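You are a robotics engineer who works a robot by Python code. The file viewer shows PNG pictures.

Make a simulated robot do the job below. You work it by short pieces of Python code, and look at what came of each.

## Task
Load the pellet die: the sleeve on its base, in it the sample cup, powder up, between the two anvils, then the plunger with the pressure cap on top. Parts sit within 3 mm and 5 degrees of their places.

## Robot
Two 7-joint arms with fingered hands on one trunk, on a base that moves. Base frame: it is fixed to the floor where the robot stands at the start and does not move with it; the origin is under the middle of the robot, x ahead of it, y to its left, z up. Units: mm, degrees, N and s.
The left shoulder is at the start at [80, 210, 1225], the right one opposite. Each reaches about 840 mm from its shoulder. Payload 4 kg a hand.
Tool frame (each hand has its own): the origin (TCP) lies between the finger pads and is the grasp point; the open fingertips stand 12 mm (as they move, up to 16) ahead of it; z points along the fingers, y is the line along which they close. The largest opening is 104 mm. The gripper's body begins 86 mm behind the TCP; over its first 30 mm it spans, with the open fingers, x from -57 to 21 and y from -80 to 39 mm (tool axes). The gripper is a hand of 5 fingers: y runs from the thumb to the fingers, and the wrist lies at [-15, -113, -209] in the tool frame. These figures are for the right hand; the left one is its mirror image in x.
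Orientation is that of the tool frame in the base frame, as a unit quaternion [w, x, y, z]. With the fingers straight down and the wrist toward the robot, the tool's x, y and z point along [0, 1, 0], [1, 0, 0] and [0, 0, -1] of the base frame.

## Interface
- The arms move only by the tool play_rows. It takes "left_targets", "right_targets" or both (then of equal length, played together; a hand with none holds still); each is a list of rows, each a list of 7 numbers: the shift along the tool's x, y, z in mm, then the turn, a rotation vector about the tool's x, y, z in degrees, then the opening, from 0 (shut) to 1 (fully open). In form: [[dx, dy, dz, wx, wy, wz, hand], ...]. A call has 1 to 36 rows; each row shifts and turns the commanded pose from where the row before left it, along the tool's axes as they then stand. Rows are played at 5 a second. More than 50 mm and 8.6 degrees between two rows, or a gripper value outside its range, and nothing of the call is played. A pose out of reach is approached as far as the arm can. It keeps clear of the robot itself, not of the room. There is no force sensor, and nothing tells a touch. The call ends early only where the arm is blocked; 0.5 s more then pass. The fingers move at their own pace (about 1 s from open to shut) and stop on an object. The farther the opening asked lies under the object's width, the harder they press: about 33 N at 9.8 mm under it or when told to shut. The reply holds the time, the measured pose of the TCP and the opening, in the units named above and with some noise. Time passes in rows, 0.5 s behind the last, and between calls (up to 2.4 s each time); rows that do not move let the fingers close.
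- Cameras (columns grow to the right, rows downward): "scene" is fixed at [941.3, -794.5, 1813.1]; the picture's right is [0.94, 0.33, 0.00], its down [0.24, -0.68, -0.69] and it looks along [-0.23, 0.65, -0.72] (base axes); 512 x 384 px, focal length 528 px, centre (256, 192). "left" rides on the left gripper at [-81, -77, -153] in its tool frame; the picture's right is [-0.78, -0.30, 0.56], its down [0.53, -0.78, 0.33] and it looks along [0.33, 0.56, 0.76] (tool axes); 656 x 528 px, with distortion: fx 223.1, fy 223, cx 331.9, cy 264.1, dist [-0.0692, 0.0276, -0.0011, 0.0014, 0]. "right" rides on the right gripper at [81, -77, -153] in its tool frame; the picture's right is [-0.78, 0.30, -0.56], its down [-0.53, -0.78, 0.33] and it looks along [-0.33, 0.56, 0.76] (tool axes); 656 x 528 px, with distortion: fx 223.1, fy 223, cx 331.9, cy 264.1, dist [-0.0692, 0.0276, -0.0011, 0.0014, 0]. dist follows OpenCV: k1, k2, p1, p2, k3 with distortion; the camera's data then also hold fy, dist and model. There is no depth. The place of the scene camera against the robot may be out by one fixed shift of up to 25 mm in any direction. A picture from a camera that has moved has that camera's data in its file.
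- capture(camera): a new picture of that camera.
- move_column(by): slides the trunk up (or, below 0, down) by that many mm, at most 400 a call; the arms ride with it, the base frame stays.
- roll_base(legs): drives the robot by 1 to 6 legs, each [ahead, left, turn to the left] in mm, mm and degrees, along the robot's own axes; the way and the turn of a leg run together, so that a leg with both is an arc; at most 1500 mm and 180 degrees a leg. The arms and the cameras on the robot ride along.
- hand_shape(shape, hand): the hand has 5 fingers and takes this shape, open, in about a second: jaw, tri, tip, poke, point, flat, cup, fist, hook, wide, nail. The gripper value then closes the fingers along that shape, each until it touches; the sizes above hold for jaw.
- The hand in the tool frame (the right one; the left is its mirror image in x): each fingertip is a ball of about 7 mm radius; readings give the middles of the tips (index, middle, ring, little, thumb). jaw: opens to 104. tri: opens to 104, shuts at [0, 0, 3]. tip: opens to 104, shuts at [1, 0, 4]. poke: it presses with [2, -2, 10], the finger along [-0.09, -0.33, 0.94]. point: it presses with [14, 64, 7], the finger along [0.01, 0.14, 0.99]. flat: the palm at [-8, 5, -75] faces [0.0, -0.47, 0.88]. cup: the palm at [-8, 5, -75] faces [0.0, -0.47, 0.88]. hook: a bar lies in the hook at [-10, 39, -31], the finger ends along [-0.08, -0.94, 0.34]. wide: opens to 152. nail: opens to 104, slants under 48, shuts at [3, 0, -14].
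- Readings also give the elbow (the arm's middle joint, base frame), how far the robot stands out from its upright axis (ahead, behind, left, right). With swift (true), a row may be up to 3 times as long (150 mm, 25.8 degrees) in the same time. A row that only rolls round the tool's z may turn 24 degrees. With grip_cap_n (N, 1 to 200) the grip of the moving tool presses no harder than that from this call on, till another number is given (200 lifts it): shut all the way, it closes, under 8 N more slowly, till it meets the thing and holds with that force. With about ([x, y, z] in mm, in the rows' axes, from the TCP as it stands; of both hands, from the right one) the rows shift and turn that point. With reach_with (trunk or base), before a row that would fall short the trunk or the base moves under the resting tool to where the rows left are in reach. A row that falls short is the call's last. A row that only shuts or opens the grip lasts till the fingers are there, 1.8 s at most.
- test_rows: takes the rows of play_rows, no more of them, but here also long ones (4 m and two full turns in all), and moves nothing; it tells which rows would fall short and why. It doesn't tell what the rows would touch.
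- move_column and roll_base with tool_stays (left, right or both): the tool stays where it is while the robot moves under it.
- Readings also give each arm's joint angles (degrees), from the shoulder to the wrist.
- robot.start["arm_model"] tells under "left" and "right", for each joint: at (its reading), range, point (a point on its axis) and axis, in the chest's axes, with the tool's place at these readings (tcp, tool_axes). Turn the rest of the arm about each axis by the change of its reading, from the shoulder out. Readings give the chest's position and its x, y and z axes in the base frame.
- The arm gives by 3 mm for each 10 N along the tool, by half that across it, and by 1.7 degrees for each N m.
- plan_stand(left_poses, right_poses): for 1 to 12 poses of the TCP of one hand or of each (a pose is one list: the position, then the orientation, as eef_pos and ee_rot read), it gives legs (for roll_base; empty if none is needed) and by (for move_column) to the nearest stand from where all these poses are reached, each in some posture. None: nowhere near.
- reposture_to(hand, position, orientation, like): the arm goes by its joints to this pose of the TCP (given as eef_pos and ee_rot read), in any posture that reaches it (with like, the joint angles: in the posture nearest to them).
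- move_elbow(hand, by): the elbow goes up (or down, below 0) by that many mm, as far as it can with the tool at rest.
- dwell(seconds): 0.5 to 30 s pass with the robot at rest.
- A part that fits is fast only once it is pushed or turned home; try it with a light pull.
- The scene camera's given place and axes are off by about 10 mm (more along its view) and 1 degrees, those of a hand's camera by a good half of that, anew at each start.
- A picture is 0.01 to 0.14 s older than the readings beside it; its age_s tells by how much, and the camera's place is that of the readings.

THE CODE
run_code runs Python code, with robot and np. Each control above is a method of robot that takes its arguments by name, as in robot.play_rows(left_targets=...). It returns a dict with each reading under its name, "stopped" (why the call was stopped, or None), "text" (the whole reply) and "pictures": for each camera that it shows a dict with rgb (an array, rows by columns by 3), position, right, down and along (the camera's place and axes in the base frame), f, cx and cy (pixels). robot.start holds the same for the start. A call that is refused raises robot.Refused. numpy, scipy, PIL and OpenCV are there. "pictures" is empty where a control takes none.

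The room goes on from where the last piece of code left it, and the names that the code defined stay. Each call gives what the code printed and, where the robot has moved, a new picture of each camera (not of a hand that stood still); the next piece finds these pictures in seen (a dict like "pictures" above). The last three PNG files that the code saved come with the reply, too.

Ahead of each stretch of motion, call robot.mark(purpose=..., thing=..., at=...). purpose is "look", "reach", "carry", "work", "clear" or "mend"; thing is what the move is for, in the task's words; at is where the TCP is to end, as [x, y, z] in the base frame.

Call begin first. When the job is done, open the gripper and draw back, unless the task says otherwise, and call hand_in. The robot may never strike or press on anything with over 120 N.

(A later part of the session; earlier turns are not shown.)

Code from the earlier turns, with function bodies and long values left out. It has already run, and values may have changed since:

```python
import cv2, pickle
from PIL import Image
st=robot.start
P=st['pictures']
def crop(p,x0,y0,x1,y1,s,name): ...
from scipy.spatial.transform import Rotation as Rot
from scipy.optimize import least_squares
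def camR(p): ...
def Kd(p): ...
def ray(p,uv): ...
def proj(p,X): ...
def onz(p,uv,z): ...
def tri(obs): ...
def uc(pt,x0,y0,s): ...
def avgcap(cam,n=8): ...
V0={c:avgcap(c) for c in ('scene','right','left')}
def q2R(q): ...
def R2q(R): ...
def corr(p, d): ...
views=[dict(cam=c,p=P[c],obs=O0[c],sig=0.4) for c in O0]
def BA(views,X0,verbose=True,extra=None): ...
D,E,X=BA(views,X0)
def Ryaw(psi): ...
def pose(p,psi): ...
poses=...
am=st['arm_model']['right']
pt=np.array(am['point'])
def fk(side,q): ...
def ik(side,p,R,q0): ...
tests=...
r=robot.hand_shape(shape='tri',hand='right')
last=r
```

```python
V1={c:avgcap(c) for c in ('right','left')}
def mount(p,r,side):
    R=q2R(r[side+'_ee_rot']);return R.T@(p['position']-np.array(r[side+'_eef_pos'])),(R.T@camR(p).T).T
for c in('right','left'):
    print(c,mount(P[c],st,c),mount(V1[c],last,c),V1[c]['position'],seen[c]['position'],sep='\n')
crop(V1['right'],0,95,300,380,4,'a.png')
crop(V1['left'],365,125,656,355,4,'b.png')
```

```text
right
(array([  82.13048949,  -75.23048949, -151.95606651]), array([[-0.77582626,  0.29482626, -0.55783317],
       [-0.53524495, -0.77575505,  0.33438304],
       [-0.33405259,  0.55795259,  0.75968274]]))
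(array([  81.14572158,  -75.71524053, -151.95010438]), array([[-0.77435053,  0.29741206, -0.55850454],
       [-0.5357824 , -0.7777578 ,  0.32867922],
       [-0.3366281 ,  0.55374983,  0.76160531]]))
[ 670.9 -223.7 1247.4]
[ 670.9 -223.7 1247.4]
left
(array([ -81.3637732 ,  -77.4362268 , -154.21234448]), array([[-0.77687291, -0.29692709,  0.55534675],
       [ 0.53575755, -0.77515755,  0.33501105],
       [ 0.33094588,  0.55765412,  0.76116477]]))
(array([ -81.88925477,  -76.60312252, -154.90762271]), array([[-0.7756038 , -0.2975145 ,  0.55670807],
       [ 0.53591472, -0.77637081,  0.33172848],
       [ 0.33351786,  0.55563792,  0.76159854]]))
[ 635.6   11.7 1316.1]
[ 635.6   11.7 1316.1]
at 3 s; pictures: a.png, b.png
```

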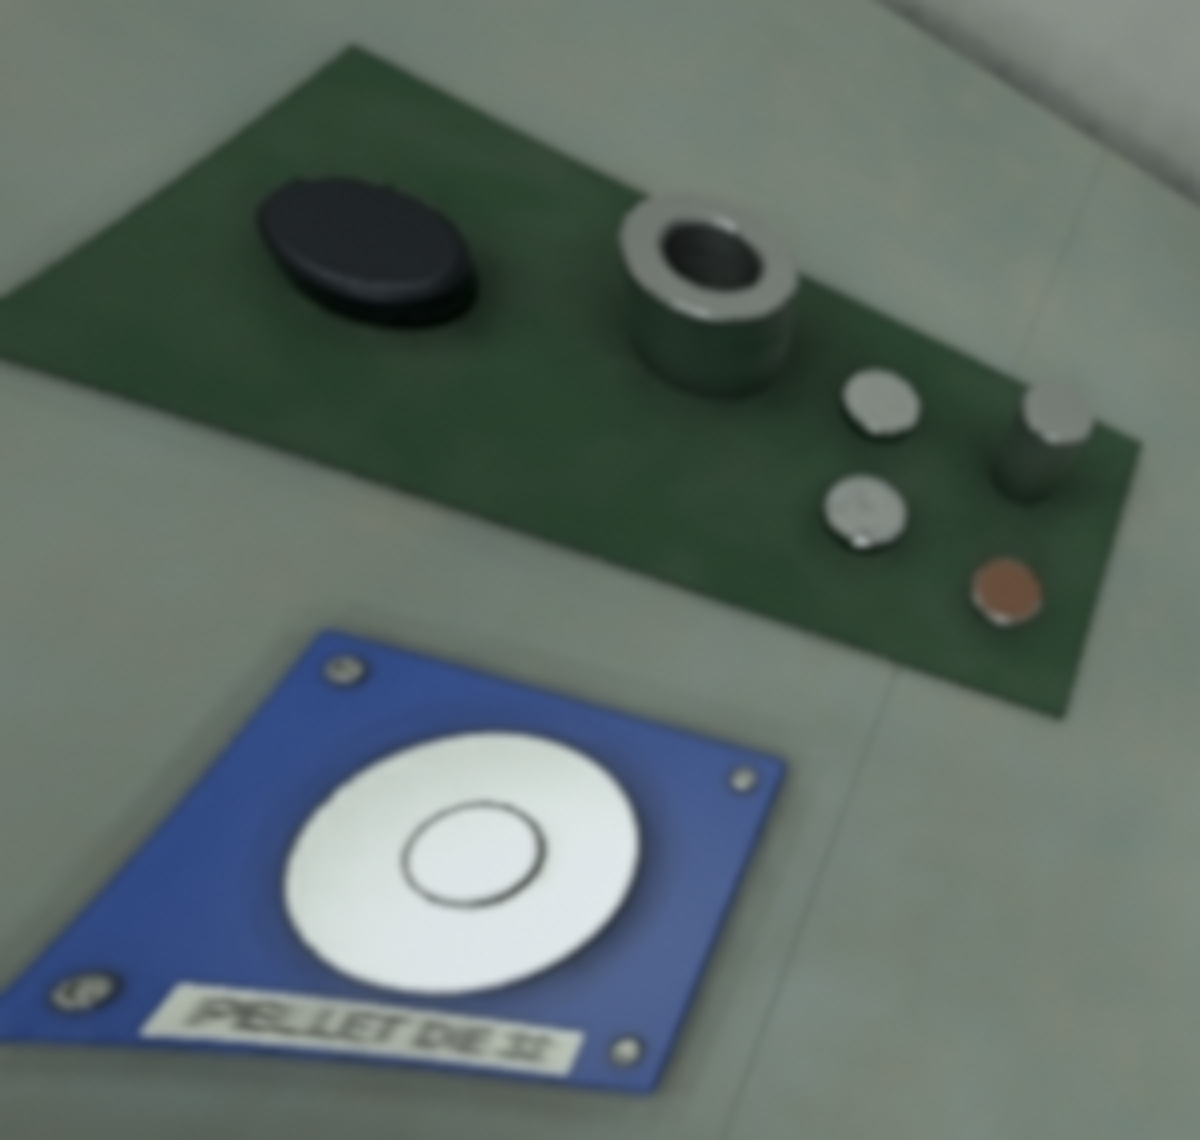

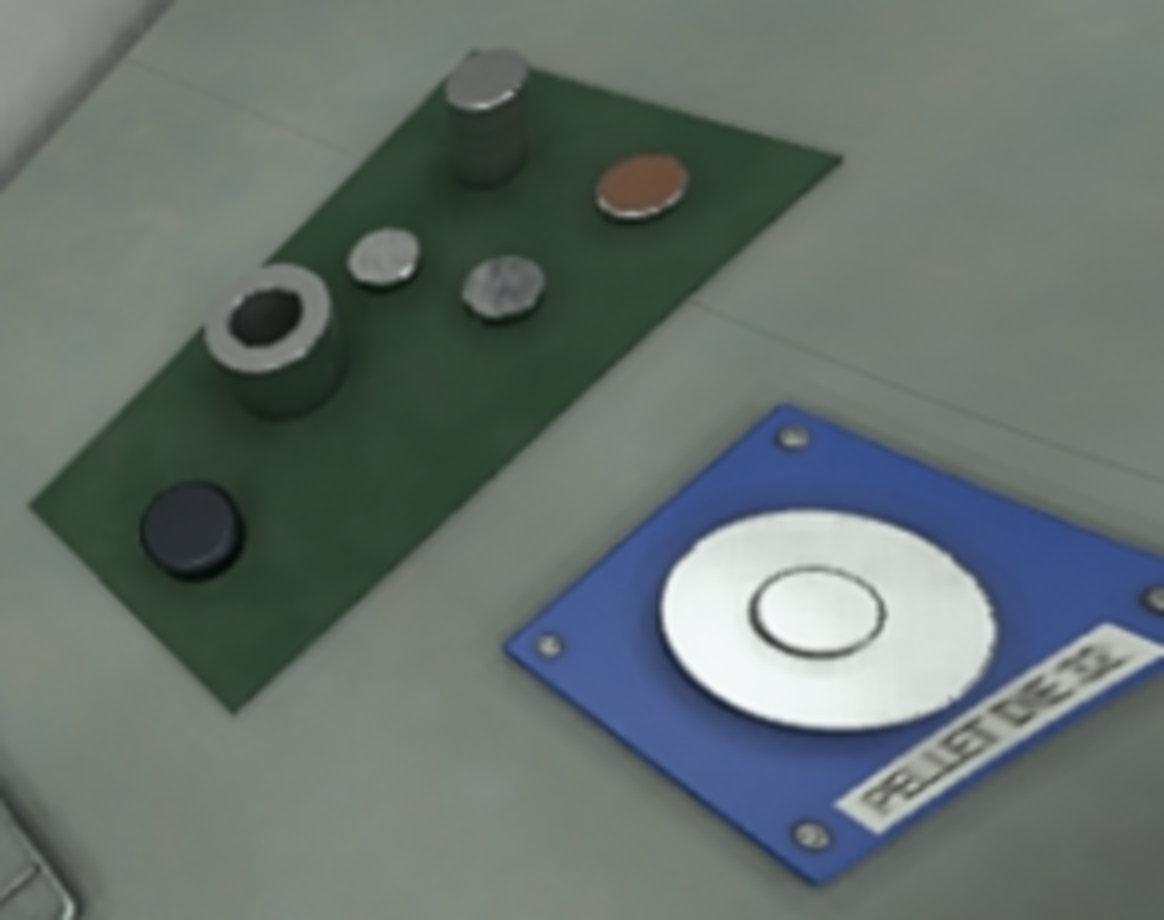

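```python
R1=dict(m_pp=(353,43),m_mm=(1063,720),m_mp=(1142,442),s_pp=(344,669),s_pm=(84,991),s_mm=(625,1051),s_mp=(742,778),boss=(473,854),cap=(365,240),slv=(711,256),A=(866,510),B=(882,402),cup=(1007,591),plg=(1058,412))
L1=dict(m_pp=(29,506),m_pm=(234,715),m_mm=(844,158),m_mp=(473,50),s_pp=(548,645),s_pm=(811,835),s_mp=(792,437),boss=(819,611),cap=(188,525),slv=(268,317),A=(504,287),B=(385,256),cup=(642,184),plg=(488,79))
views+= [dict(cam='right',p=V1['right'],obs={k:uc(v,0,95,4) for k,v in R1.items()},sig=.4,loose=.5),dict(cam='left',p=V1['left'],obs={k:uc(v,365,125,4) for k,v in L1.items()},sig=.4,loose=.5)]
for i,c in enumerate(['scene','right','left']): views[i]['p']=V0[c];views[i]['loose']=.5
D,E,X=BA(views,X)
for i in E: print(i,E[i].round(2))
```

```text
cost 21.78015794633674
scene [12.48  4.08 20.48 -0.06 -0.2  -0.68] [6.36 5.93 4.49 0.24 0.29 0.2 ]
right [ 1.000e-02 -4.300e-01 -1.114e+01 -3.300e-01 -2.500e-01 -2.200e-01] [2.75 2.71 4.13 0.14 0.16 0.14]
left [ 2.57 -1.25  3.35  0.09 -0.05  0.89] [2.99 2.77 3.92 0.17 0.19 0.17]
m_pp [926.   97.1 867.3] [3.5 3.2 4. ]
m_pm [760.9  58.3 867.3] [3.3 3.  4. ]
m_mm [ 837.2 -271.   867.3] [3.3 3.  4. ]
m_mp [1001.7 -232.5  867.3] [3.5 3.  4. ]
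s_pp [720.1 -64.8 875.4] [3.3 2.9 3.8]
s_pm [626.7 -86.7 875.4] [3.3 2.9 3.8]
s_mm [ 652.7 -199.3  875.4] [3.3 2.9 3.8]
s_mp [ 746.1 -177.4  875.4] [3.3 2.9 3.8]
boss [ 685.9 -132.4  894.8] [3.3 2.8 3.8]
cap [847.8  27.1 886.4] [3.4 3.  4. ]
slv [899.9 -58.2 923.6] [3.4 2.9 4. ]
A [ 867.1 -151.2  879.8] [3.3 2.9 4. ]
B [ 918.3 -126.4  879.8] [3.4 2.9 4. ]
cup [ 872.6 -218.5  878.2] [3.4 2.9 4. ]
plg [ 934.3 -193.3  927.3] [3.4 2.9 3.9]
1 [-0.02  0.09 -0.02 -0.03 -0.01 -0.03]
2 [-0.05 -0.05  0.02  0.02 -0.04 -0.02]
3 [ 0.02 -0.09  0.01  0.03  0.01  0.03]
4 [ 0.06  0.05 -0.02 -0.02  0.03  0.02]
at 3 s; pictures: none, as the robot has not moved
```

```python
MT={}
def nomM(side):
    s=1 if side=='right' else -1
    al=np.array([-.3335*s,.5563,.761]);dn=np.array([-.5355*s,-.7766,.3320]);al/=np.linalg.norm(al);dn-=al*(dn@al);dn/=np.linalg.norm(dn)
    return np.array([81.5*s,-76.3,-153.]),np.array([np.cross(dn,al),dn,al])
def toolcam(side,d):
    p,M=nomM(side);q=dict(V0[side]);q['position']=p;q['right'],q['down'],q['along']=M
    return corr(q,d)
def overlay(p,box,s,name,curves=(),pts=(),gain=1,gam=1):
    x0,y0,x1,y1=box
    im=np.clip(255*(p['rgb'][y0:y1,x0:x1]/255.)**gam*gain,0,255).astype(np.uint8)
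    im=cv2.resize(im,None,fx=s,fy=s,interpolation=cv2.INTER_CUBIC).copy()
    T=lambda uv:((np.array(uv)-[x0,y0]+.5)*s-.5)
    for uv,col in curves:
        for a in T(uv): cv2.circle(im,(int(round(a[0])),int(round(a[1]))),1,col,-1)
    for uv,col in pts:
        a=T(uv);cv2.drawMarker(im,(int(round(a[0])),int(round(a[1]))),col,cv2.MARKER_CROSS,10,1)
    if name: Image.fromarray(im).save(name)
    return im
def ball(q,c,r=7,n=40):
    c=np.array(c,float);v=c-q['position'];v/=np.linalg.norm(v);a=np.cross(v,[1,0,0]);a/=np.linalg.norm(a);b=np.cross(v,a)
    t=np.linspace(0,2*np.pi,n,endpoint=False)
    return proj(q,c+r*(np.outer(np.cos(t),a)+np.outer(np.sin(t),b)))
for side,nm,box in(('right','a.png',(290,215,410,405)),('left','b.png',(260,215,390,415))):
    cv=[]
    for d,col in((np.zeros(6),(255,0,0)),(D[side],(0,255,0))):
        q=toolcam(side,d)
        for t in last[side+'_fingertips']: cv.append((ball(q,t),col))
    overlay(V1[side],box,6,nm,cv,gam=.7)
```

```text
at 3 s; pictures: a.png, b.png
```

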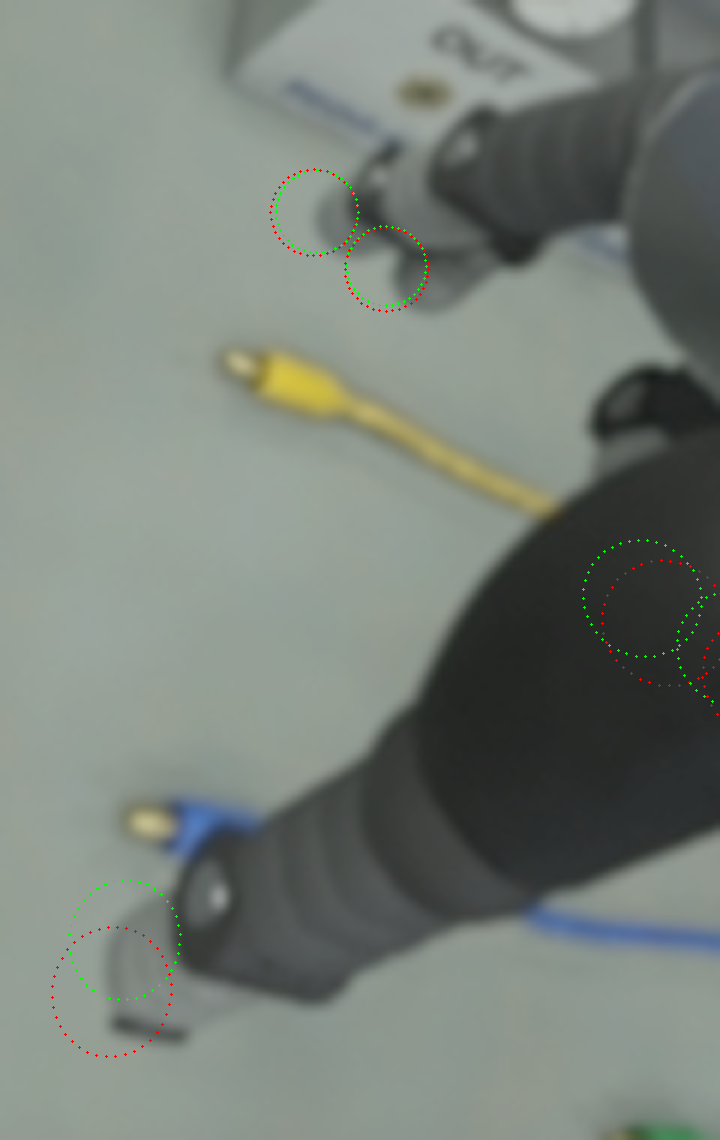

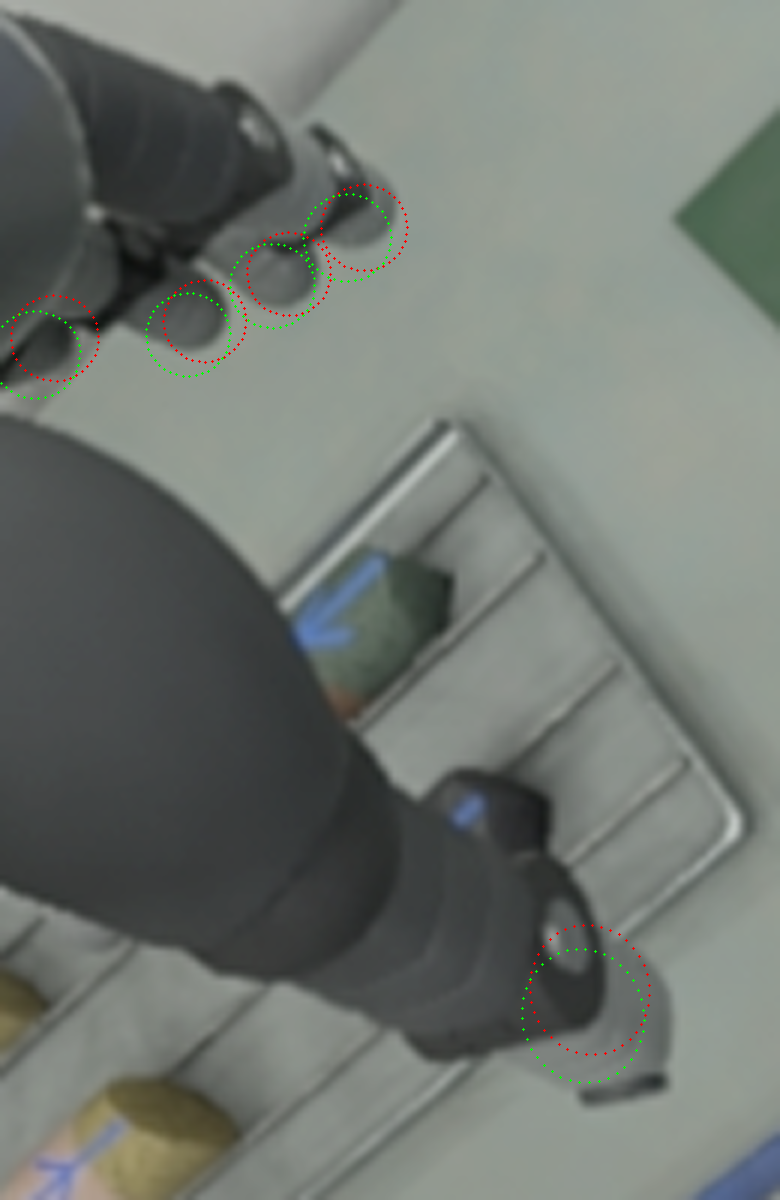

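```python
LOG=[]
def tcp_from_cam(p,side='right'):
    t,M=MT.get(side,nomM(side))
    R=camR(p).T@M
    return p['position']-R@t,R
p0,R0=tcp_from_cam(V1['right']);print(p0,Rot.from_matrix(R0@Ryaw(0).T).as_rotvec(degrees=True))
CMD=dict(p=p0.copy(),R=Ryaw(0.1),g=1.0)
def rows_from(path):
    p,R=CMD['p'].copy(),CMD['R'].copy();rows=[]
    for q,Q,g in path:
        rows.append([float(a) for a in np.r_[R.T@(q-p),Rot.from_matrix(R.T@Q).as_rotvec(degrees=True),g]]);p,R=q,Q
    return rows
def smooth(way,R1=None,g1=None,v=32,n=None,gspan=(0,1),rspan=(0,1),rad=25):
    # rounded polyline from the commanded pose through way, eased in and out
    pts=[CMD['p']]+[np.array(w,float) for w in way];dense=[pts[0]]
    for i in range(1,len(pts)-1):
        a,b,c=pts[i-1:i+2];la,lc=np.linalg.norm(a-b),np.linalg.norm(c-b)
        u=b+(a-b)/la*min(rad,la*.5);w=b+(c-b)/lc*min(rad,lc*.5)
        for t in np.linspace(0,1,15): dense.append((1-t)**2*u+2*t*(1-t)*b+t*t*w)
    dense.append(pts[-1]);dense=np.array(dense)
    s=np.r_[0,np.cumsum(np.linalg.norm(np.diff(dense,axis=0),axis=1)+1e-9)]
    R0=CMD['R'];R1=R0 if R1 is None else R1;rv=Rot.from_matrix(R0.T@R1).as_rotvec()
    g0=CMD['g'];g1=g0 if g1 is None else g1
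    if n is None: n=max(2,int(np.ceil(1.5*s[-1]/v)),int(np.ceil(1.5*np.degrees(np.linalg.norm(rv))/7/(rspan[1]-rspan[0]))))
    e=lambda t:(lambda t:t*t*(3-2*t))(np.clip(t,0,1));path=[]
    for k in range(1,n+1):
        t=k/n;q=np.array([np.interp(e(t)*s[-1],s,dense[:,j]) for j in range(3)])
        path.append((q,R0@Rot.from_rotvec(rv*e((t-rspan[0])/(rspan[1]-rspan[0]))).as_matrix(),g0+(g1-g0)*np.clip((t-gspan[0])/(gspan[1]-gspan[0]),0,1)))
    return path
def play(path,**kw):
    global last
    r=robot.play_rows(right_targets=rows_from(path),**kw);last=r
    CMD['p'],CMD['R'],CMD['g']=path[-1][0].copy(),path[-1][1].copy(),path[-1][2]
    p=r['pictures'].get('right') or robot.capture(camera='right')['pictures']['right']
    LOG.append((dict((k,v) for k,v in p.items() if k!='rgb'),{k:v for k,v in r.items() if k!='pictures'}))
    a,B=tcp_from_cam(p)
    print('t',r['time_s'],'stopped',r['stopped'],'cmd',CMD['p'].round(1),'cam-tcp',a.round(2),'read',r['right_eef_pos'],'rot err',Rot.from_matrix(B@CMD['R'].T).as_rotvec(degrees=True).round(2))
    print(' open',r['right_opening'],r['right_fingertips'],'q',r['right_joint angles'],'elbow',r['right_elbow'])
    return r
path=smooth([[880,-90,1010],[900,-58,968]],Ryaw(20),0.82,v=36,rad=40)
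t=robot.test_rows(right_targets=rows_from(path));print(t['text'])
```

```text
[ 746.44200381 -305.1269713  1093.98554825] [ 0.06329752  0.24485791 -0.07262033]
every row is in reach
right fingertips at the last pose, as now bent (base frame): [[951.0, -28.0, 966.0], [958.0, -45.0, 965.0], [902.0, -82.0, 1021.0], [904.0, -94.0, 1026.0], [844.0, -76.0, 968.0]]
at 3 s; pictures: scene
```

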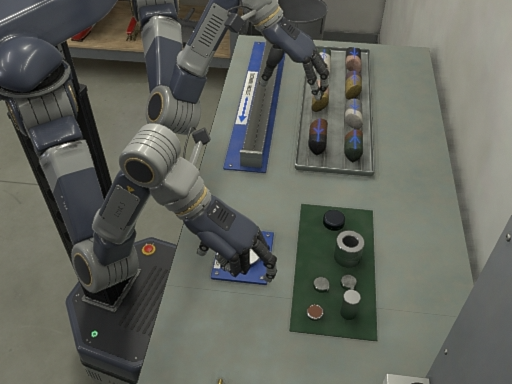

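```python
robot.mark(purpose='reach',thing='sleeve',at=[900,-58,908])
r=play(path)
V2={c:avgcap(c) for c in ('right','left','scene')}
Image.fromarray(cv2.resize(V2['right']['rgb'],None,fx=2,fy=2,interpolation=cv2.INTER_CUBIC)).save('a.png')
crop(V2['left'],365,105,656,355,4,'b.png')
```

```text
t 7.4 stopped None cmd [900. -58. 968.] cam-tcp [898.81 -56.33 968.14] read [898.4, -56.0, 968.8] rot err [ 0.12  0.49 -0.27]
 open 85.9 [[8.4, 49.2, 3.8], [-9.1, 49.0, 4.0], [-25.9, -7.1, -55.1], [-36.4, -7.6, -61.6], [0.1, -51.1, 2.1]] q [10.1, 55.9, -37.3, 68.6, 28.4, -77.6, 7.8] elbow [566.5, -243.7, 1043.9]
at 7 s; pictures: scene, right, a.png, b.png
```

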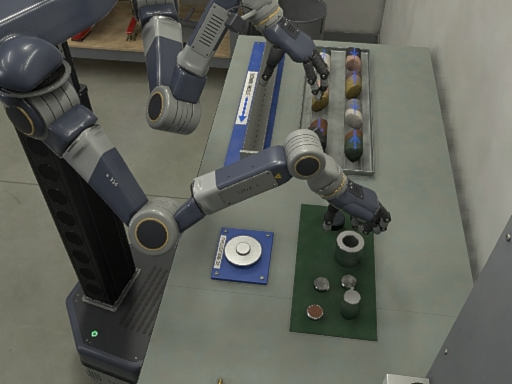

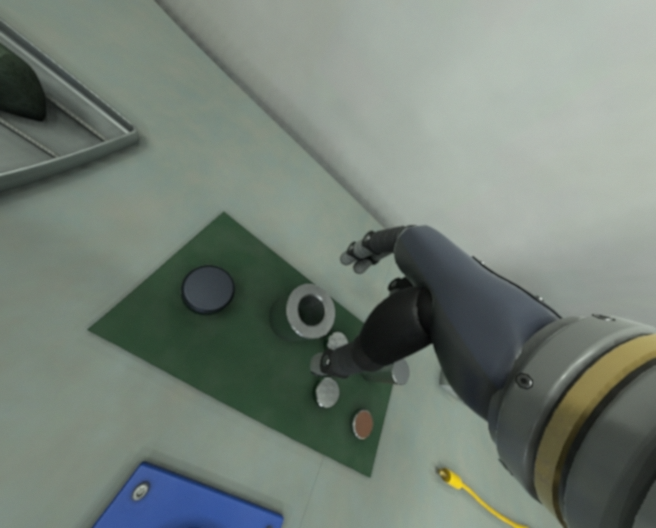

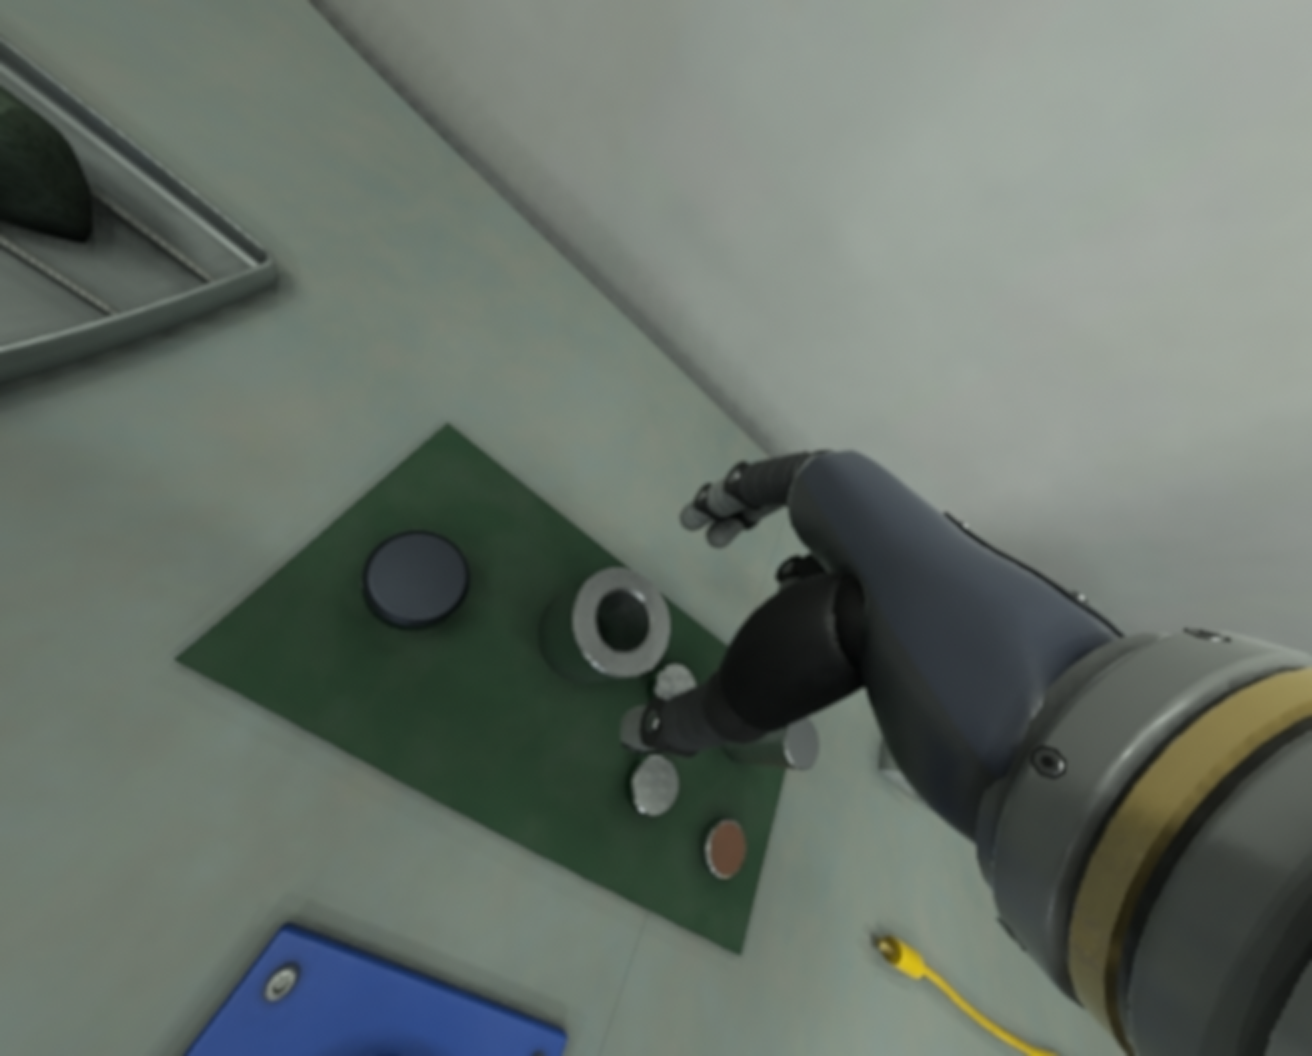

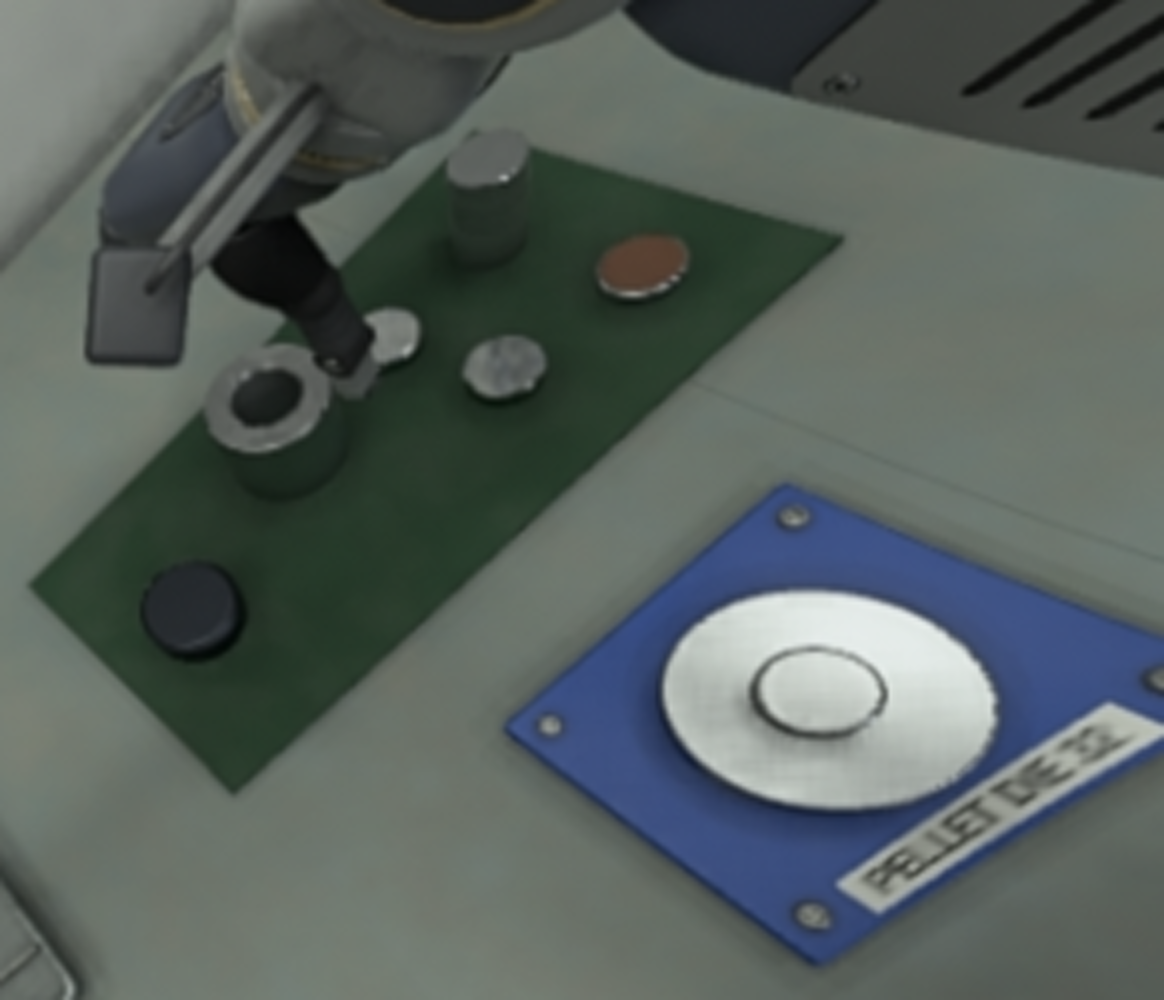

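```python
from scipy.ndimage import map_coordinates, gaussian_filter1d
R2=dict(m_pp=(447,422),m_pm=(175,659),m_mm=(742,955),s_pp=(281,983),cap=(417,578),slv=(621,621),A=(654,785),cup=(726,849))
views.append(dict(cam='right',p=V2['right'],obs={k:uc(v,0,0,2) for k,v in R2.items()},sig=.5,loose=.3))
for v in views: v['loose']=.3
D,E,X=BA(views,X,verbose=False)
print({c:D[c].round(2) for c in D})
M={}
for k in['m_pp','m_pm','m_mm','m_mp']: M[k+'x'],M[k+'y']=X[k][:2]
M['mz']=X['m_pp'][2]
for k in['s_pp','s_pm','s_mm','s_mp']: M[k+'x'],M[k+'y']=X[k][:2]
M['sz']=X['s_pp'][2]
for k,rr in dict(boss=15.5,cap=23,slv=28,A=16,B=16,cup=15,plg=16).items():
    M[k+'x'],M[k+'y'],M[k+'z']=X[k];M[k+'r']=rr
M['borer']=17;M['borez']=M['slvz']-1;M['discr']=40;M['discz']=M['bossz']-6
for c in D:
    for j in range(6): M[c+str(j)]=D[c][j]
def camof(M,v): 
    q=corr(v['p'],np.array([M[v['cam']+str(j)] for j in range(6)]))
    if 'id' in v and v['id']+'e0' in M: q=corr(q,np.array([M[v['id']+'e'+str(j)] for j in range(6)]))
    return q
def circ(x,y,z,r,t): return np.stack([x+r*np.cos(t),y+r*np.sin(t),z+0*t],-1)
def line(a,b):
    return lambda M,t:np.outer(1-t,[M[a+'x'],M[a+'y'],M['mz']])+np.outer(t,[M[b+'x'],M[b+'y'],M['mz']])
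def C(k,zk=None,rk=None): return lambda M,t:circ(M[k+'x'],M[k+'y'],M[(zk or k)+'z'],M[(rk or k)+'r'],t)
CUR={'e1':line('m_pm','m_mm'),'e2':line('m_mm','m_mp'),'e3':line('m_mp','m_pp'),'e4':line('m_pp','m_pm'),
 'disc':C('boss','disc','disc'),'boss':C('boss'),'slv':C('slv'),'bore':C('slv','bore','bore'),'A':C('A'),'B':C('B'),'cup':C('cup'),'plg':C('plg'),'cap':C('cap')}
def show(v,box,s,name,keys=None,M_=None,extra=(),gam=.8):
    M_=M_ or M;q=camof(M_,v);cv=list(extra)
    for k in (keys if keys is not None else CUR):
        t=np.linspace(0,1,60) if k[0]=='e' else np.linspace(0,2*np.pi,36,endpoint=False)
        cv.append((proj(q,CUR[k](M_,t)),(255,0,0)))
    return overlay(v['p'],box,s,name,cv,gam=gam)
show(views[5],(160,240,420,460),5,'a.png');show(views[4],(365,125,656,355),4,'b.png');show(views[0],(200,190,400,350),6,'c.png')
print({k:round(float(a),1) for k,a in M.items()})
```

```text
{'scene': array([ 1.307e+01,  2.840e+00,  2.064e+01, -1.000e-02, -2.400e-01,
       -6.200e-01]), 'right': array([ -1.74,  -1.38, -12.99,  -0.42,  -0.31,  -0.23]), 'left': array([ 0.52,  1.  ,  2.92,  0.05, -0.06,  0.92])}
{'m_ppx': 925.0, 'm_ppy': 100.1, 'm_pmx': 759.9, 'm_pmy': 61.6, 'm_mmx': 836.2, 'm_mmy': -268.8, 'm_mpx': 1000.8, 'm_mpy': -230.1, 'mz': 866.9, 's_ppx': 719.0, 's_ppy': -62.1, 's_pmx': 625.2, 's_pmy': -83.9, 's_mmx': 651.2, 's_mmy': -196.7, 's_mpx': 744.9, 's_mpy': -174.8, 'sz': 875.3, 'bossx': 684.5, 'bossy': -129.7, 'bossz': 894.7, 'bossr': 15.5, 'capx': 846.5, 'capy': 29.7, 'capz': 886.4, 'capr': 23.0, 'slvx': 899.1, 'slvy': -55.1, 'slvz': 922.8, 'slvr': 28.0, 'Ax': 866.1, 'Ay': -148.4, 'Az': 879.1, 'Ar': 16.0, 'Bx': 917.5, 'By': -123.8, 'Bz': 879.1, 'Br': 16.0, 'cupx': 871.4, 'cupy': -216.0, 'cupz': 877.7, 'cupr': 15.0, 'plgx': 933.5, 'plgy': -190.8, 'plgz': 926.9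, 'plgr': 16.0, 'borer': 17.0, 'borez': 921.8, 'discr': 40.0, 'discz': 888.7, 'scene0': 13.1, 'scene1': 2.8, 'scene2': 20.6, 'scene3': -0.0, 'scene4': -0.2, 'scene5': -0.6, 'right0': -1.7, 'right1': -1.4, 'right2': -13.0, 'right3': -0.4, 'right4': -0.3, 'right5': -0.2, 'left0': 0.5, 'left1': 1.0, 'left2': 2.9, 'left3': 0.1, 'left4': -0.1, 'left5': 0.9}
at 7 s; pictures: a.png, b.png, c.png
```

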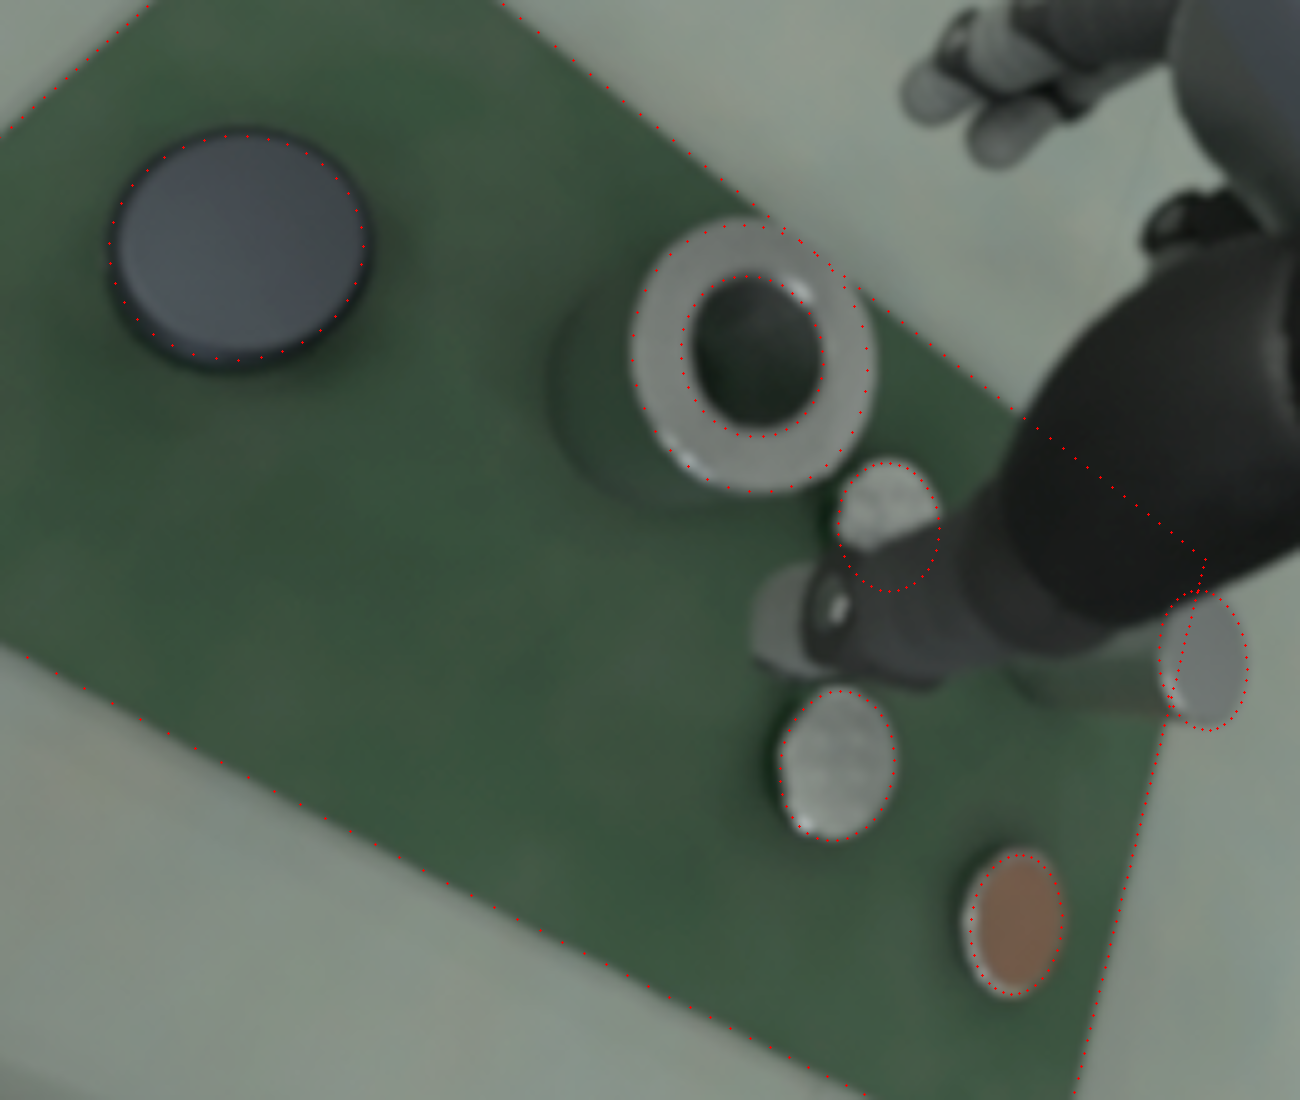

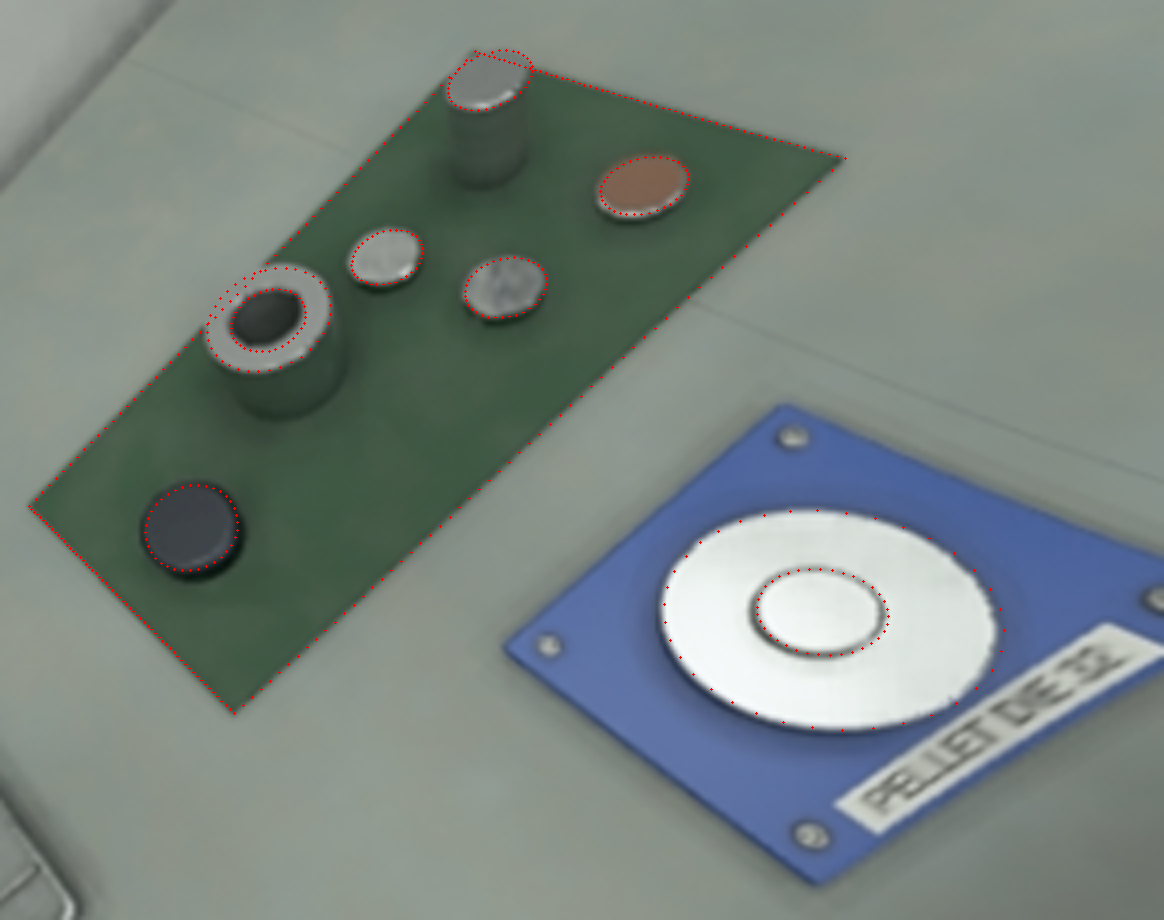

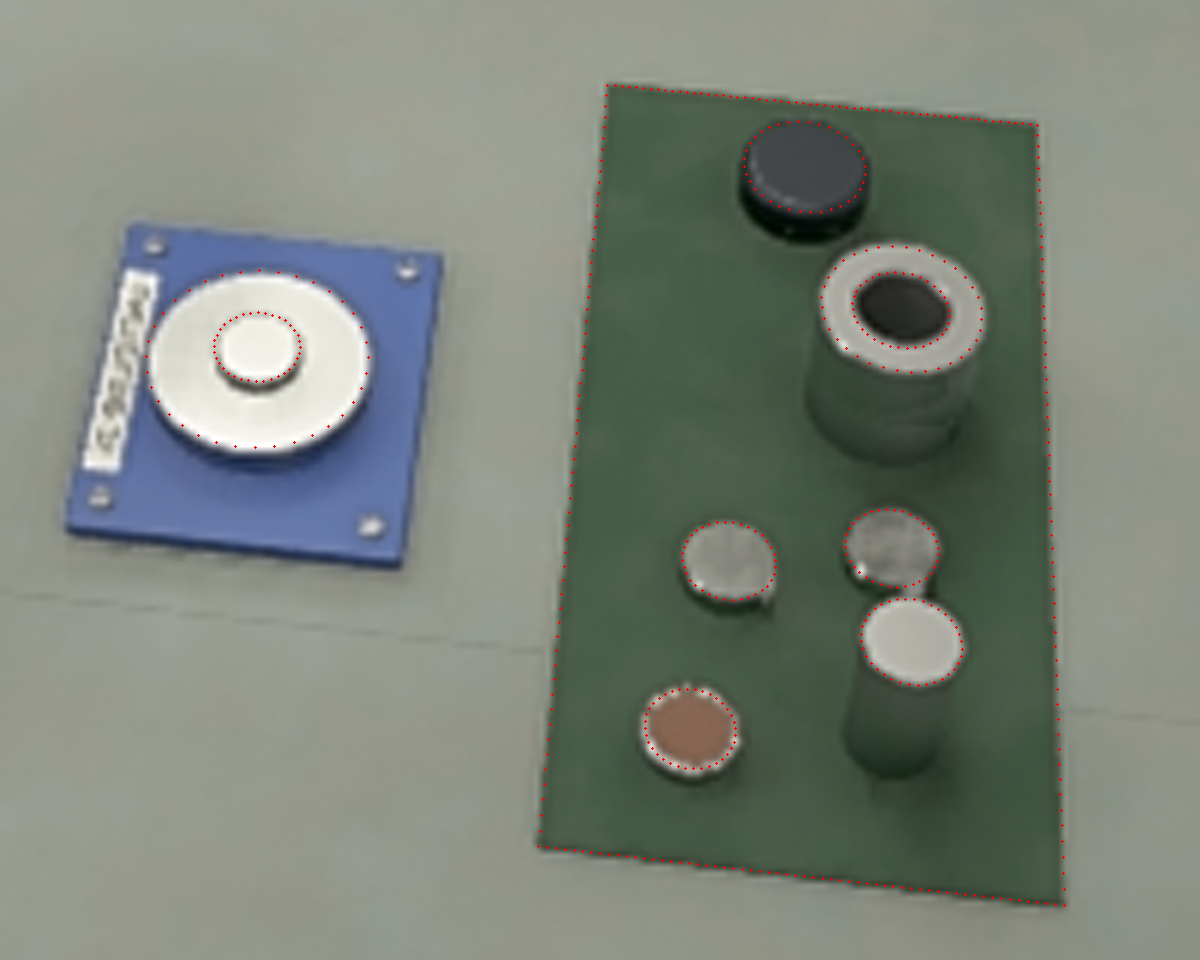

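```python
def gray(p):
    f=p.get('f32',p['rgb'].astype(float));return f
def chan(f,kind):
    if kind=='lum': return f.mean(2)
    if kind=='red': return f[...,0]-.5*(f[...,1]+f[...,2])
    if kind=='r': return f[...,0]
def edges(p,uv,nrm,kind='lum',sign=-1,w=2.0,thr=4,sm=.5):
    im=chan(gray(p),kind);s=np.arange(-w-2,w+2.01,.1);out=[]
    H,W=im.shape
    from scipy.ndimage import spline_filter
    co=spline_filter(im,3)
    for i,(a,n) in enumerate(zip(uv,nrm)):
        if not(5<a[0]<W-5 and 5<a[1]<H-5): continue
        tn=np.array([-n[1],n[0]])
        pr=np.mean([map_coordinates(co,[a[1]+s*n[1]+o*tn[1],a[0]+s*n[0]+o*tn[0]],order=3,prefilter=False,mode='nearest') for o in(-.6,0,.6)],0)
        g=sign*gaussian_filter1d(pr,sm*10,order=1)*10
        m=np.abs(s)<=w;j=np.where(m)[0][np.argmax(g[m])]
        if g[j]<thr or abs(s[j])>w-.15: continue
        d=.5*(g[j-1]-g[j+1])/(g[j-1]-2*g[j]+g[j+1])
        out.append((i,a+n*(s[j]+.1*d),n,g[j]))
    return out
SPEC={'disc':('r',-1,12),'boss':None,'slv':('r',-1,8),'bore':('lum',1,8),'A':('r',-1,8),'B':('r',-1,8),'cup':('red',-1,4),'plg':('r',-1,8),'e1':('r',1,8),'e2':('r',1,8),'e3':('r',1,8),'e4':('r',1,8)}
def measure(v,keys,w=2.0,mask=None):
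    q=camof(M,v);v['ed']=v.get('ed',{})
    for k in keys:
        kind,sign,thr=SPEC[k]
        if k[0]=='e':
            t=np.linspace(.03,.97,30);cen=np.array([np.mean([M[a+'x'] for a in('m_pp','m_mm')]),np.mean([M[a+'y'] for a in('m_pp','m_mm')]),M['mz']])
        else:
            t=np.linspace(0,2*np.pi,32,endpoint=False);cen=CUR[k](M,t).mean(0)
        Xs=CUR[k](M,t);uv=proj(q,Xs);tg=proj(q,CUR[k](M,t+1e-3))-uv;n=np.c_[tg[:,1],-tg[:,0]];n/=np.linalg.norm(n,axis=1)[:,None]
        inw=proj(q,Xs+.02*(cen-Xs))-uv;n*=-np.sign((n*inw).sum(1))[:,None]
        e=edges(v['p'],uv,n,kind,sign,w,thr)
        zc=(Xs-q['position'])@q['along']
        e=[a for a in e if zc[a[0]]>30]
        if mask is not None: e=[a for a in e if mask(a[1])]
        if len(e)>=5:
            gm=np.median([a[3] for a in e]);e=[a for a in e if a[3]>.5*gm]
            v['ed'][k]=(t[[a[0] for a in e]],np.array([a[1] for a in e]),np.array([a[2] for a in e]))
        else: v['ed'].pop(k,None)
TIPS=[]  # (side, tool point, uv, sigma)
def addtips(side,r,box,s,d,sig=.8):
    for i,pt in d.items(): TIPS.append((side,np.array(r[side+'_fingertips'][i]),uc(pt,box[0],box[1],s),sig*(2 if i==4 else 1)))
addtips('right',last,(160,240),5,{0:(932,94),1:(997,139),4:(808,620)})
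TIPS+= [('left',np.array(st['left_fingertips'][i]),uc(pt,260,215,6),sg) for i,pt,sg in[(0,(360,212),1.2),(1,(282,275),.8),(2,(194,315),.8),(4,(610,1025),2)]]
def solve(free=None,verbose=True,extra=None,vs=None):
    vs=vs or views
    keys=free or list(M);x0=np.array([M[k] for k in keys])
    def f(x,parts=False):
        m=dict(M);m.update(zip(keys,x));r=[];info={}
        r+=[m['scene%d'%j]/s for j,s in enumerate([14,14,17,.7,.7,.7])]
        for c in('right','left'): r+=[m[c+str(j)]/s for j,s in enumerate([4,4,8,.5,.5,.5])]
        for i,v in enumerate(vs):
            q=camof(m,v)
            if 'id' in v: r+=[m[v['id']+'e%d'%j]/s for j,s in enumerate([.15]*3+[.03]*3)]
            ks=[k for k in v.get('obs',{}) if k[:2]=='s_']
            if ks: r+=list(((proj(q,[[m[k+'x'],m[k+'y'],m['sz']] for k in ks])-np.array([v['obs'][k] for k in ks]))/.3).ravel())
            for k,(t,uv,n) in v.get('ed',{}).items():
                e=((proj(q,CUR[k](m,t))-uv)*n).sum(1)-m.get('b'+v['cam'],0)*(-SPEC[k][1])
                r+=list(e/(.4 if k[0]=='e' or k=='disc' else .7));info[(i,k)]=(len(e),round(float(e.mean()),2),round(float(e.std()),2))
            if 'boss' in v.get('obs',{}): r+=list((proj(q,[m['bossx'],m['bossy'],m['bossz']])[0]-v['obs']['boss'])/.4)
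            if 'cap' in v.get('obs',{}): r+=list((proj(q,[m['capx'],m['capy'],m['capz']])[0]-v['obs']['cap'])/.6)
        for j,(side,pt,uv,sg) in enumerate(TIPS):
            e=proj(toolcam(side,np.array([m[side+str(j)] for j in range(6)])),pt)[0]-uv;r+=list(e/sg);info[('tip',j)]=e.round(1)
        r+=[(m['bossr']-15.5),(m['capr']-23),(m['Az']-m['Bz'])/.1,(m['Ar']-m['Br'])/.1]+[m.get('b'+c,0)/.3 for c in('scene','right','left')]
        if extra: r+=list(extra(m))
        return info if parts else np.array(r)
    s=least_squares(f,x0,loss='soft_l1',f_scale=1,max_nfev=25)
    M.update(zip(keys,s.x));sd=np.sqrt(np.diag(np.linalg.pinv(s.jac.T@s.jac)))
    if verbose:
        print('cost',round(s.cost,1));print(', '.join('%s %.2f(%.2f)'%(k,M[k],a) for k,a in zip(keys,sd) if not(k[0]=='v' and 'e' in k)))
    return f(s.x,True)
for i,v in enumerate(views):
    if v['cam']!='scene':
        v['id']='v%d'%i
        for j in range(6): M['v%de%d'%(i,j)]=0.
for c in('scene','right','left'): M['b'+c]=0.
allk=[k for k in SPEC if SPEC[k]]
M['cupr']=14.5;M['borer']=16.3
for it in range(2):
    for i,v in enumerate(views): measure(v,allk if i!=5 else [k for k in allk if k not in('B','plg','disc')],w=2 if it==0 else 1.5)
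    info=solve(verbose=it==1)
print(info)
```

```text
cost 156.9
m_ppx 925.92(0.96), m_ppy 103.81(0.59), m_pmx 759.05(0.77), m_pmy 65.36(0.50), m_mmx 835.88(0.93), m_mmy -267.46(0.63), m_mpx 1002.38(1.13), m_mpy -228.10(0.64), mz 860.81(1.03), s_ppx 719.28(0.77), s_ppy -59.59(0.49), s_pmx 625.61(0.75), s_pmy -81.63(0.50), s_mmx 651.83(0.81), s_mmy -194.28(0.56), s_mpx 745.23(0.86), s_mpy -172.37(0.55), sz 870.44(1.03), bossx 685.63(0.77), bossy -127.20(0.48), bossz 889.58(1.24), bossr 15.50(1.00), capx 846.83(1.02), capy 32.34(0.73), capz 880.92(1.51), capr 23.00(1.00), slvx 900.35(0.90), slvy -52.60(0.50), slvz 917.45(1.02), slvr 28.71(0.14), Ax 867.06(0.91), Ay -145.92(0.53), Az 873.50(1.04), Ar 15.71(0.13), Bx 918.61(0.97), By -120.94(0.55), Bz 873.49(1.04), Br 15.68(0.15), cupx 872.37(0.94), cupy -213.31(0.57), cupz 873.20(1.04), cupr 14.10(0.14), plgx 934.56(1.02), plgy -187.62(0.61), plgz 921.27(1.07), plgr 15.47(0.23), borer 16.37(0.14), borez 916.95(1.01), discr 39.68(0.10), discz 881.93(1.01), scene0 17.15(2.84), scene1 -2.15(2.28), scene2 24.70(1.69), scene3 -0.34(0.10), scene4 -0.36(0.13), scene5 -0.48(0.09), right0 -5.94(0.53), right1 -1.99(0.48), right2 -9.41(1.02), right3 -0.44(0.07), right4 -0.38(0.06), right5 -0.29(0.05), left0 -0.36(0.58), left1 0.74(0.64), left2 8.86(1.00), left3 -0.22(0.09), left4 0.18(0.08), left5 1.03(0.08), bscene -0.13(0.05), bright -0.25(0.06), bleft -0.12(0.05)
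{(0, 'disc'): (32, 0.04, 0.11), (0, 'slv'): (32, 0.06, 0.19), (0, 'bore'): (32, -0.08, 0.24), (0, 'A'): (32, -0.01, 0.28), (0, 'B'): (30, 0.03, 0.25), (0, 'cup'): (32, 0.07, 0.11), (0, 'plg'): (32, -0.05, 0.16), (0, 'e1'): (30, 0.13, 0.15), (0, 'e2'): (30, -0.07, 0.23), (0, 'e3'): (30, 0.08, 0.13), (0, 'e4'): (30, -0.02, 0.13), (1, 'disc'): (32, -0.14, 0.14), (1, 'slv'): (12, -0.04, 0.54), (1, 'bore'): (32, 0.3, 0.26), (1, 'A'): (32, -0.01, 0.27), (1, 'B'): (32, -0.0, 0.28), (1, 'cup'): (32, 0.14, 0.11), (1, 'plg'): (11, 0.02, 0.59), (1, 'e1'): (30, -0.16, 0.1), (1, 'e2'): (30, 0.18, 0.07), (1, 'e3'): (22, -0.29, 0.25), (1, 'e4'): (30, 0.08, 0.08), (2, 'disc'): (32, -0.11, 0.13), (2, 'slv'): (15, -0.03, 0.42), (2, 'bore'): (32, 0.09, 0.18), (2, 'A'): (32, 0.03, 0.36), (2, 'B'): (32, -0.06, 0.23), (2, 'cup'): (32, 0.0, 0.13), (2, 'plg'): (8, -0.14, 0.17), (2, 'e1'): (30, -0.14, 0.06), (2, 'e2'): (30, 0.03, 0.06), (2, 'e3'): (23, -0.18, 0.2), (2, 'e4'): (30, 0.04, 0.08), (3, 'disc'): (32, 0.04, 0.1), (3, 'slv'): (20, 0.15, 0.38), (3, 'bore'): (32, 0.01, 0.3), (3, 'A'): (32, -0.04, 0.27), (3, 'B'): (32, -0.01, 0.24), (3, 'cup'): (32, -0.0, 0.16), (3, 'plg'): (19, 0.12, 0.37), (3, 'e1'): (29, -0.14, 0.11), (3, 'e2'): (30, 0.05, 0.07), (3, 'e3'): (23, -0.08, 0.29), (3, 'e4'): (26, -0.06, 0.09), (4, 'disc'): (32, 0.03, 0.19), (4, 'slv'): (25, 0.12, 0.22), (4, 'bore'): (32, -0.04, 0.27), (4, 'A'): (32, 0.08, 0.19), (4, 'B'): (32, 0.0, 0.26), (4, 'cup'): (32, -0.09, 0.06), (4, 'plg'): (17, -0.01, 0.19), (4, 'e1'): (30, 0.08, 0.05), (4, 'e2'): (25, -0.05, 0.12), (4, 'e3'): (24, 0.02, 0.08), (4, 'e4'): (30, 0.01, 0.08), (5, 'slv'): (27, -0.2, 0.21), (5, 'bore'): (32, -0.08, 0.37), (5, 'A'): (32, -0.18, 0.34), (5, 'cup'): (32, -0.01, 0.19), (5, 'e1'): (30, 0.06, 0.11), (5, 'e2'): (23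, -0.11, 0.24), (5, 'e3'): (19, 0.12, 0.14), (5, 'e4'): (30, -0.01, 0.06), ('tip', 0): array([-0. , -0.1]), ('tip', 1): array([-0.3,  0.5]), ('tip', 2): array([-1. , -0.5]), ('tip', 3): array([-0.4,  0.7]), ('tip', 4): array([-0.3, -1.5]), ('tip', 5): array([-0.1,  0.2]), ('tip', 6): array([-0., -2.])}
at 7 s; pictures: none, as the robot has not moved
```

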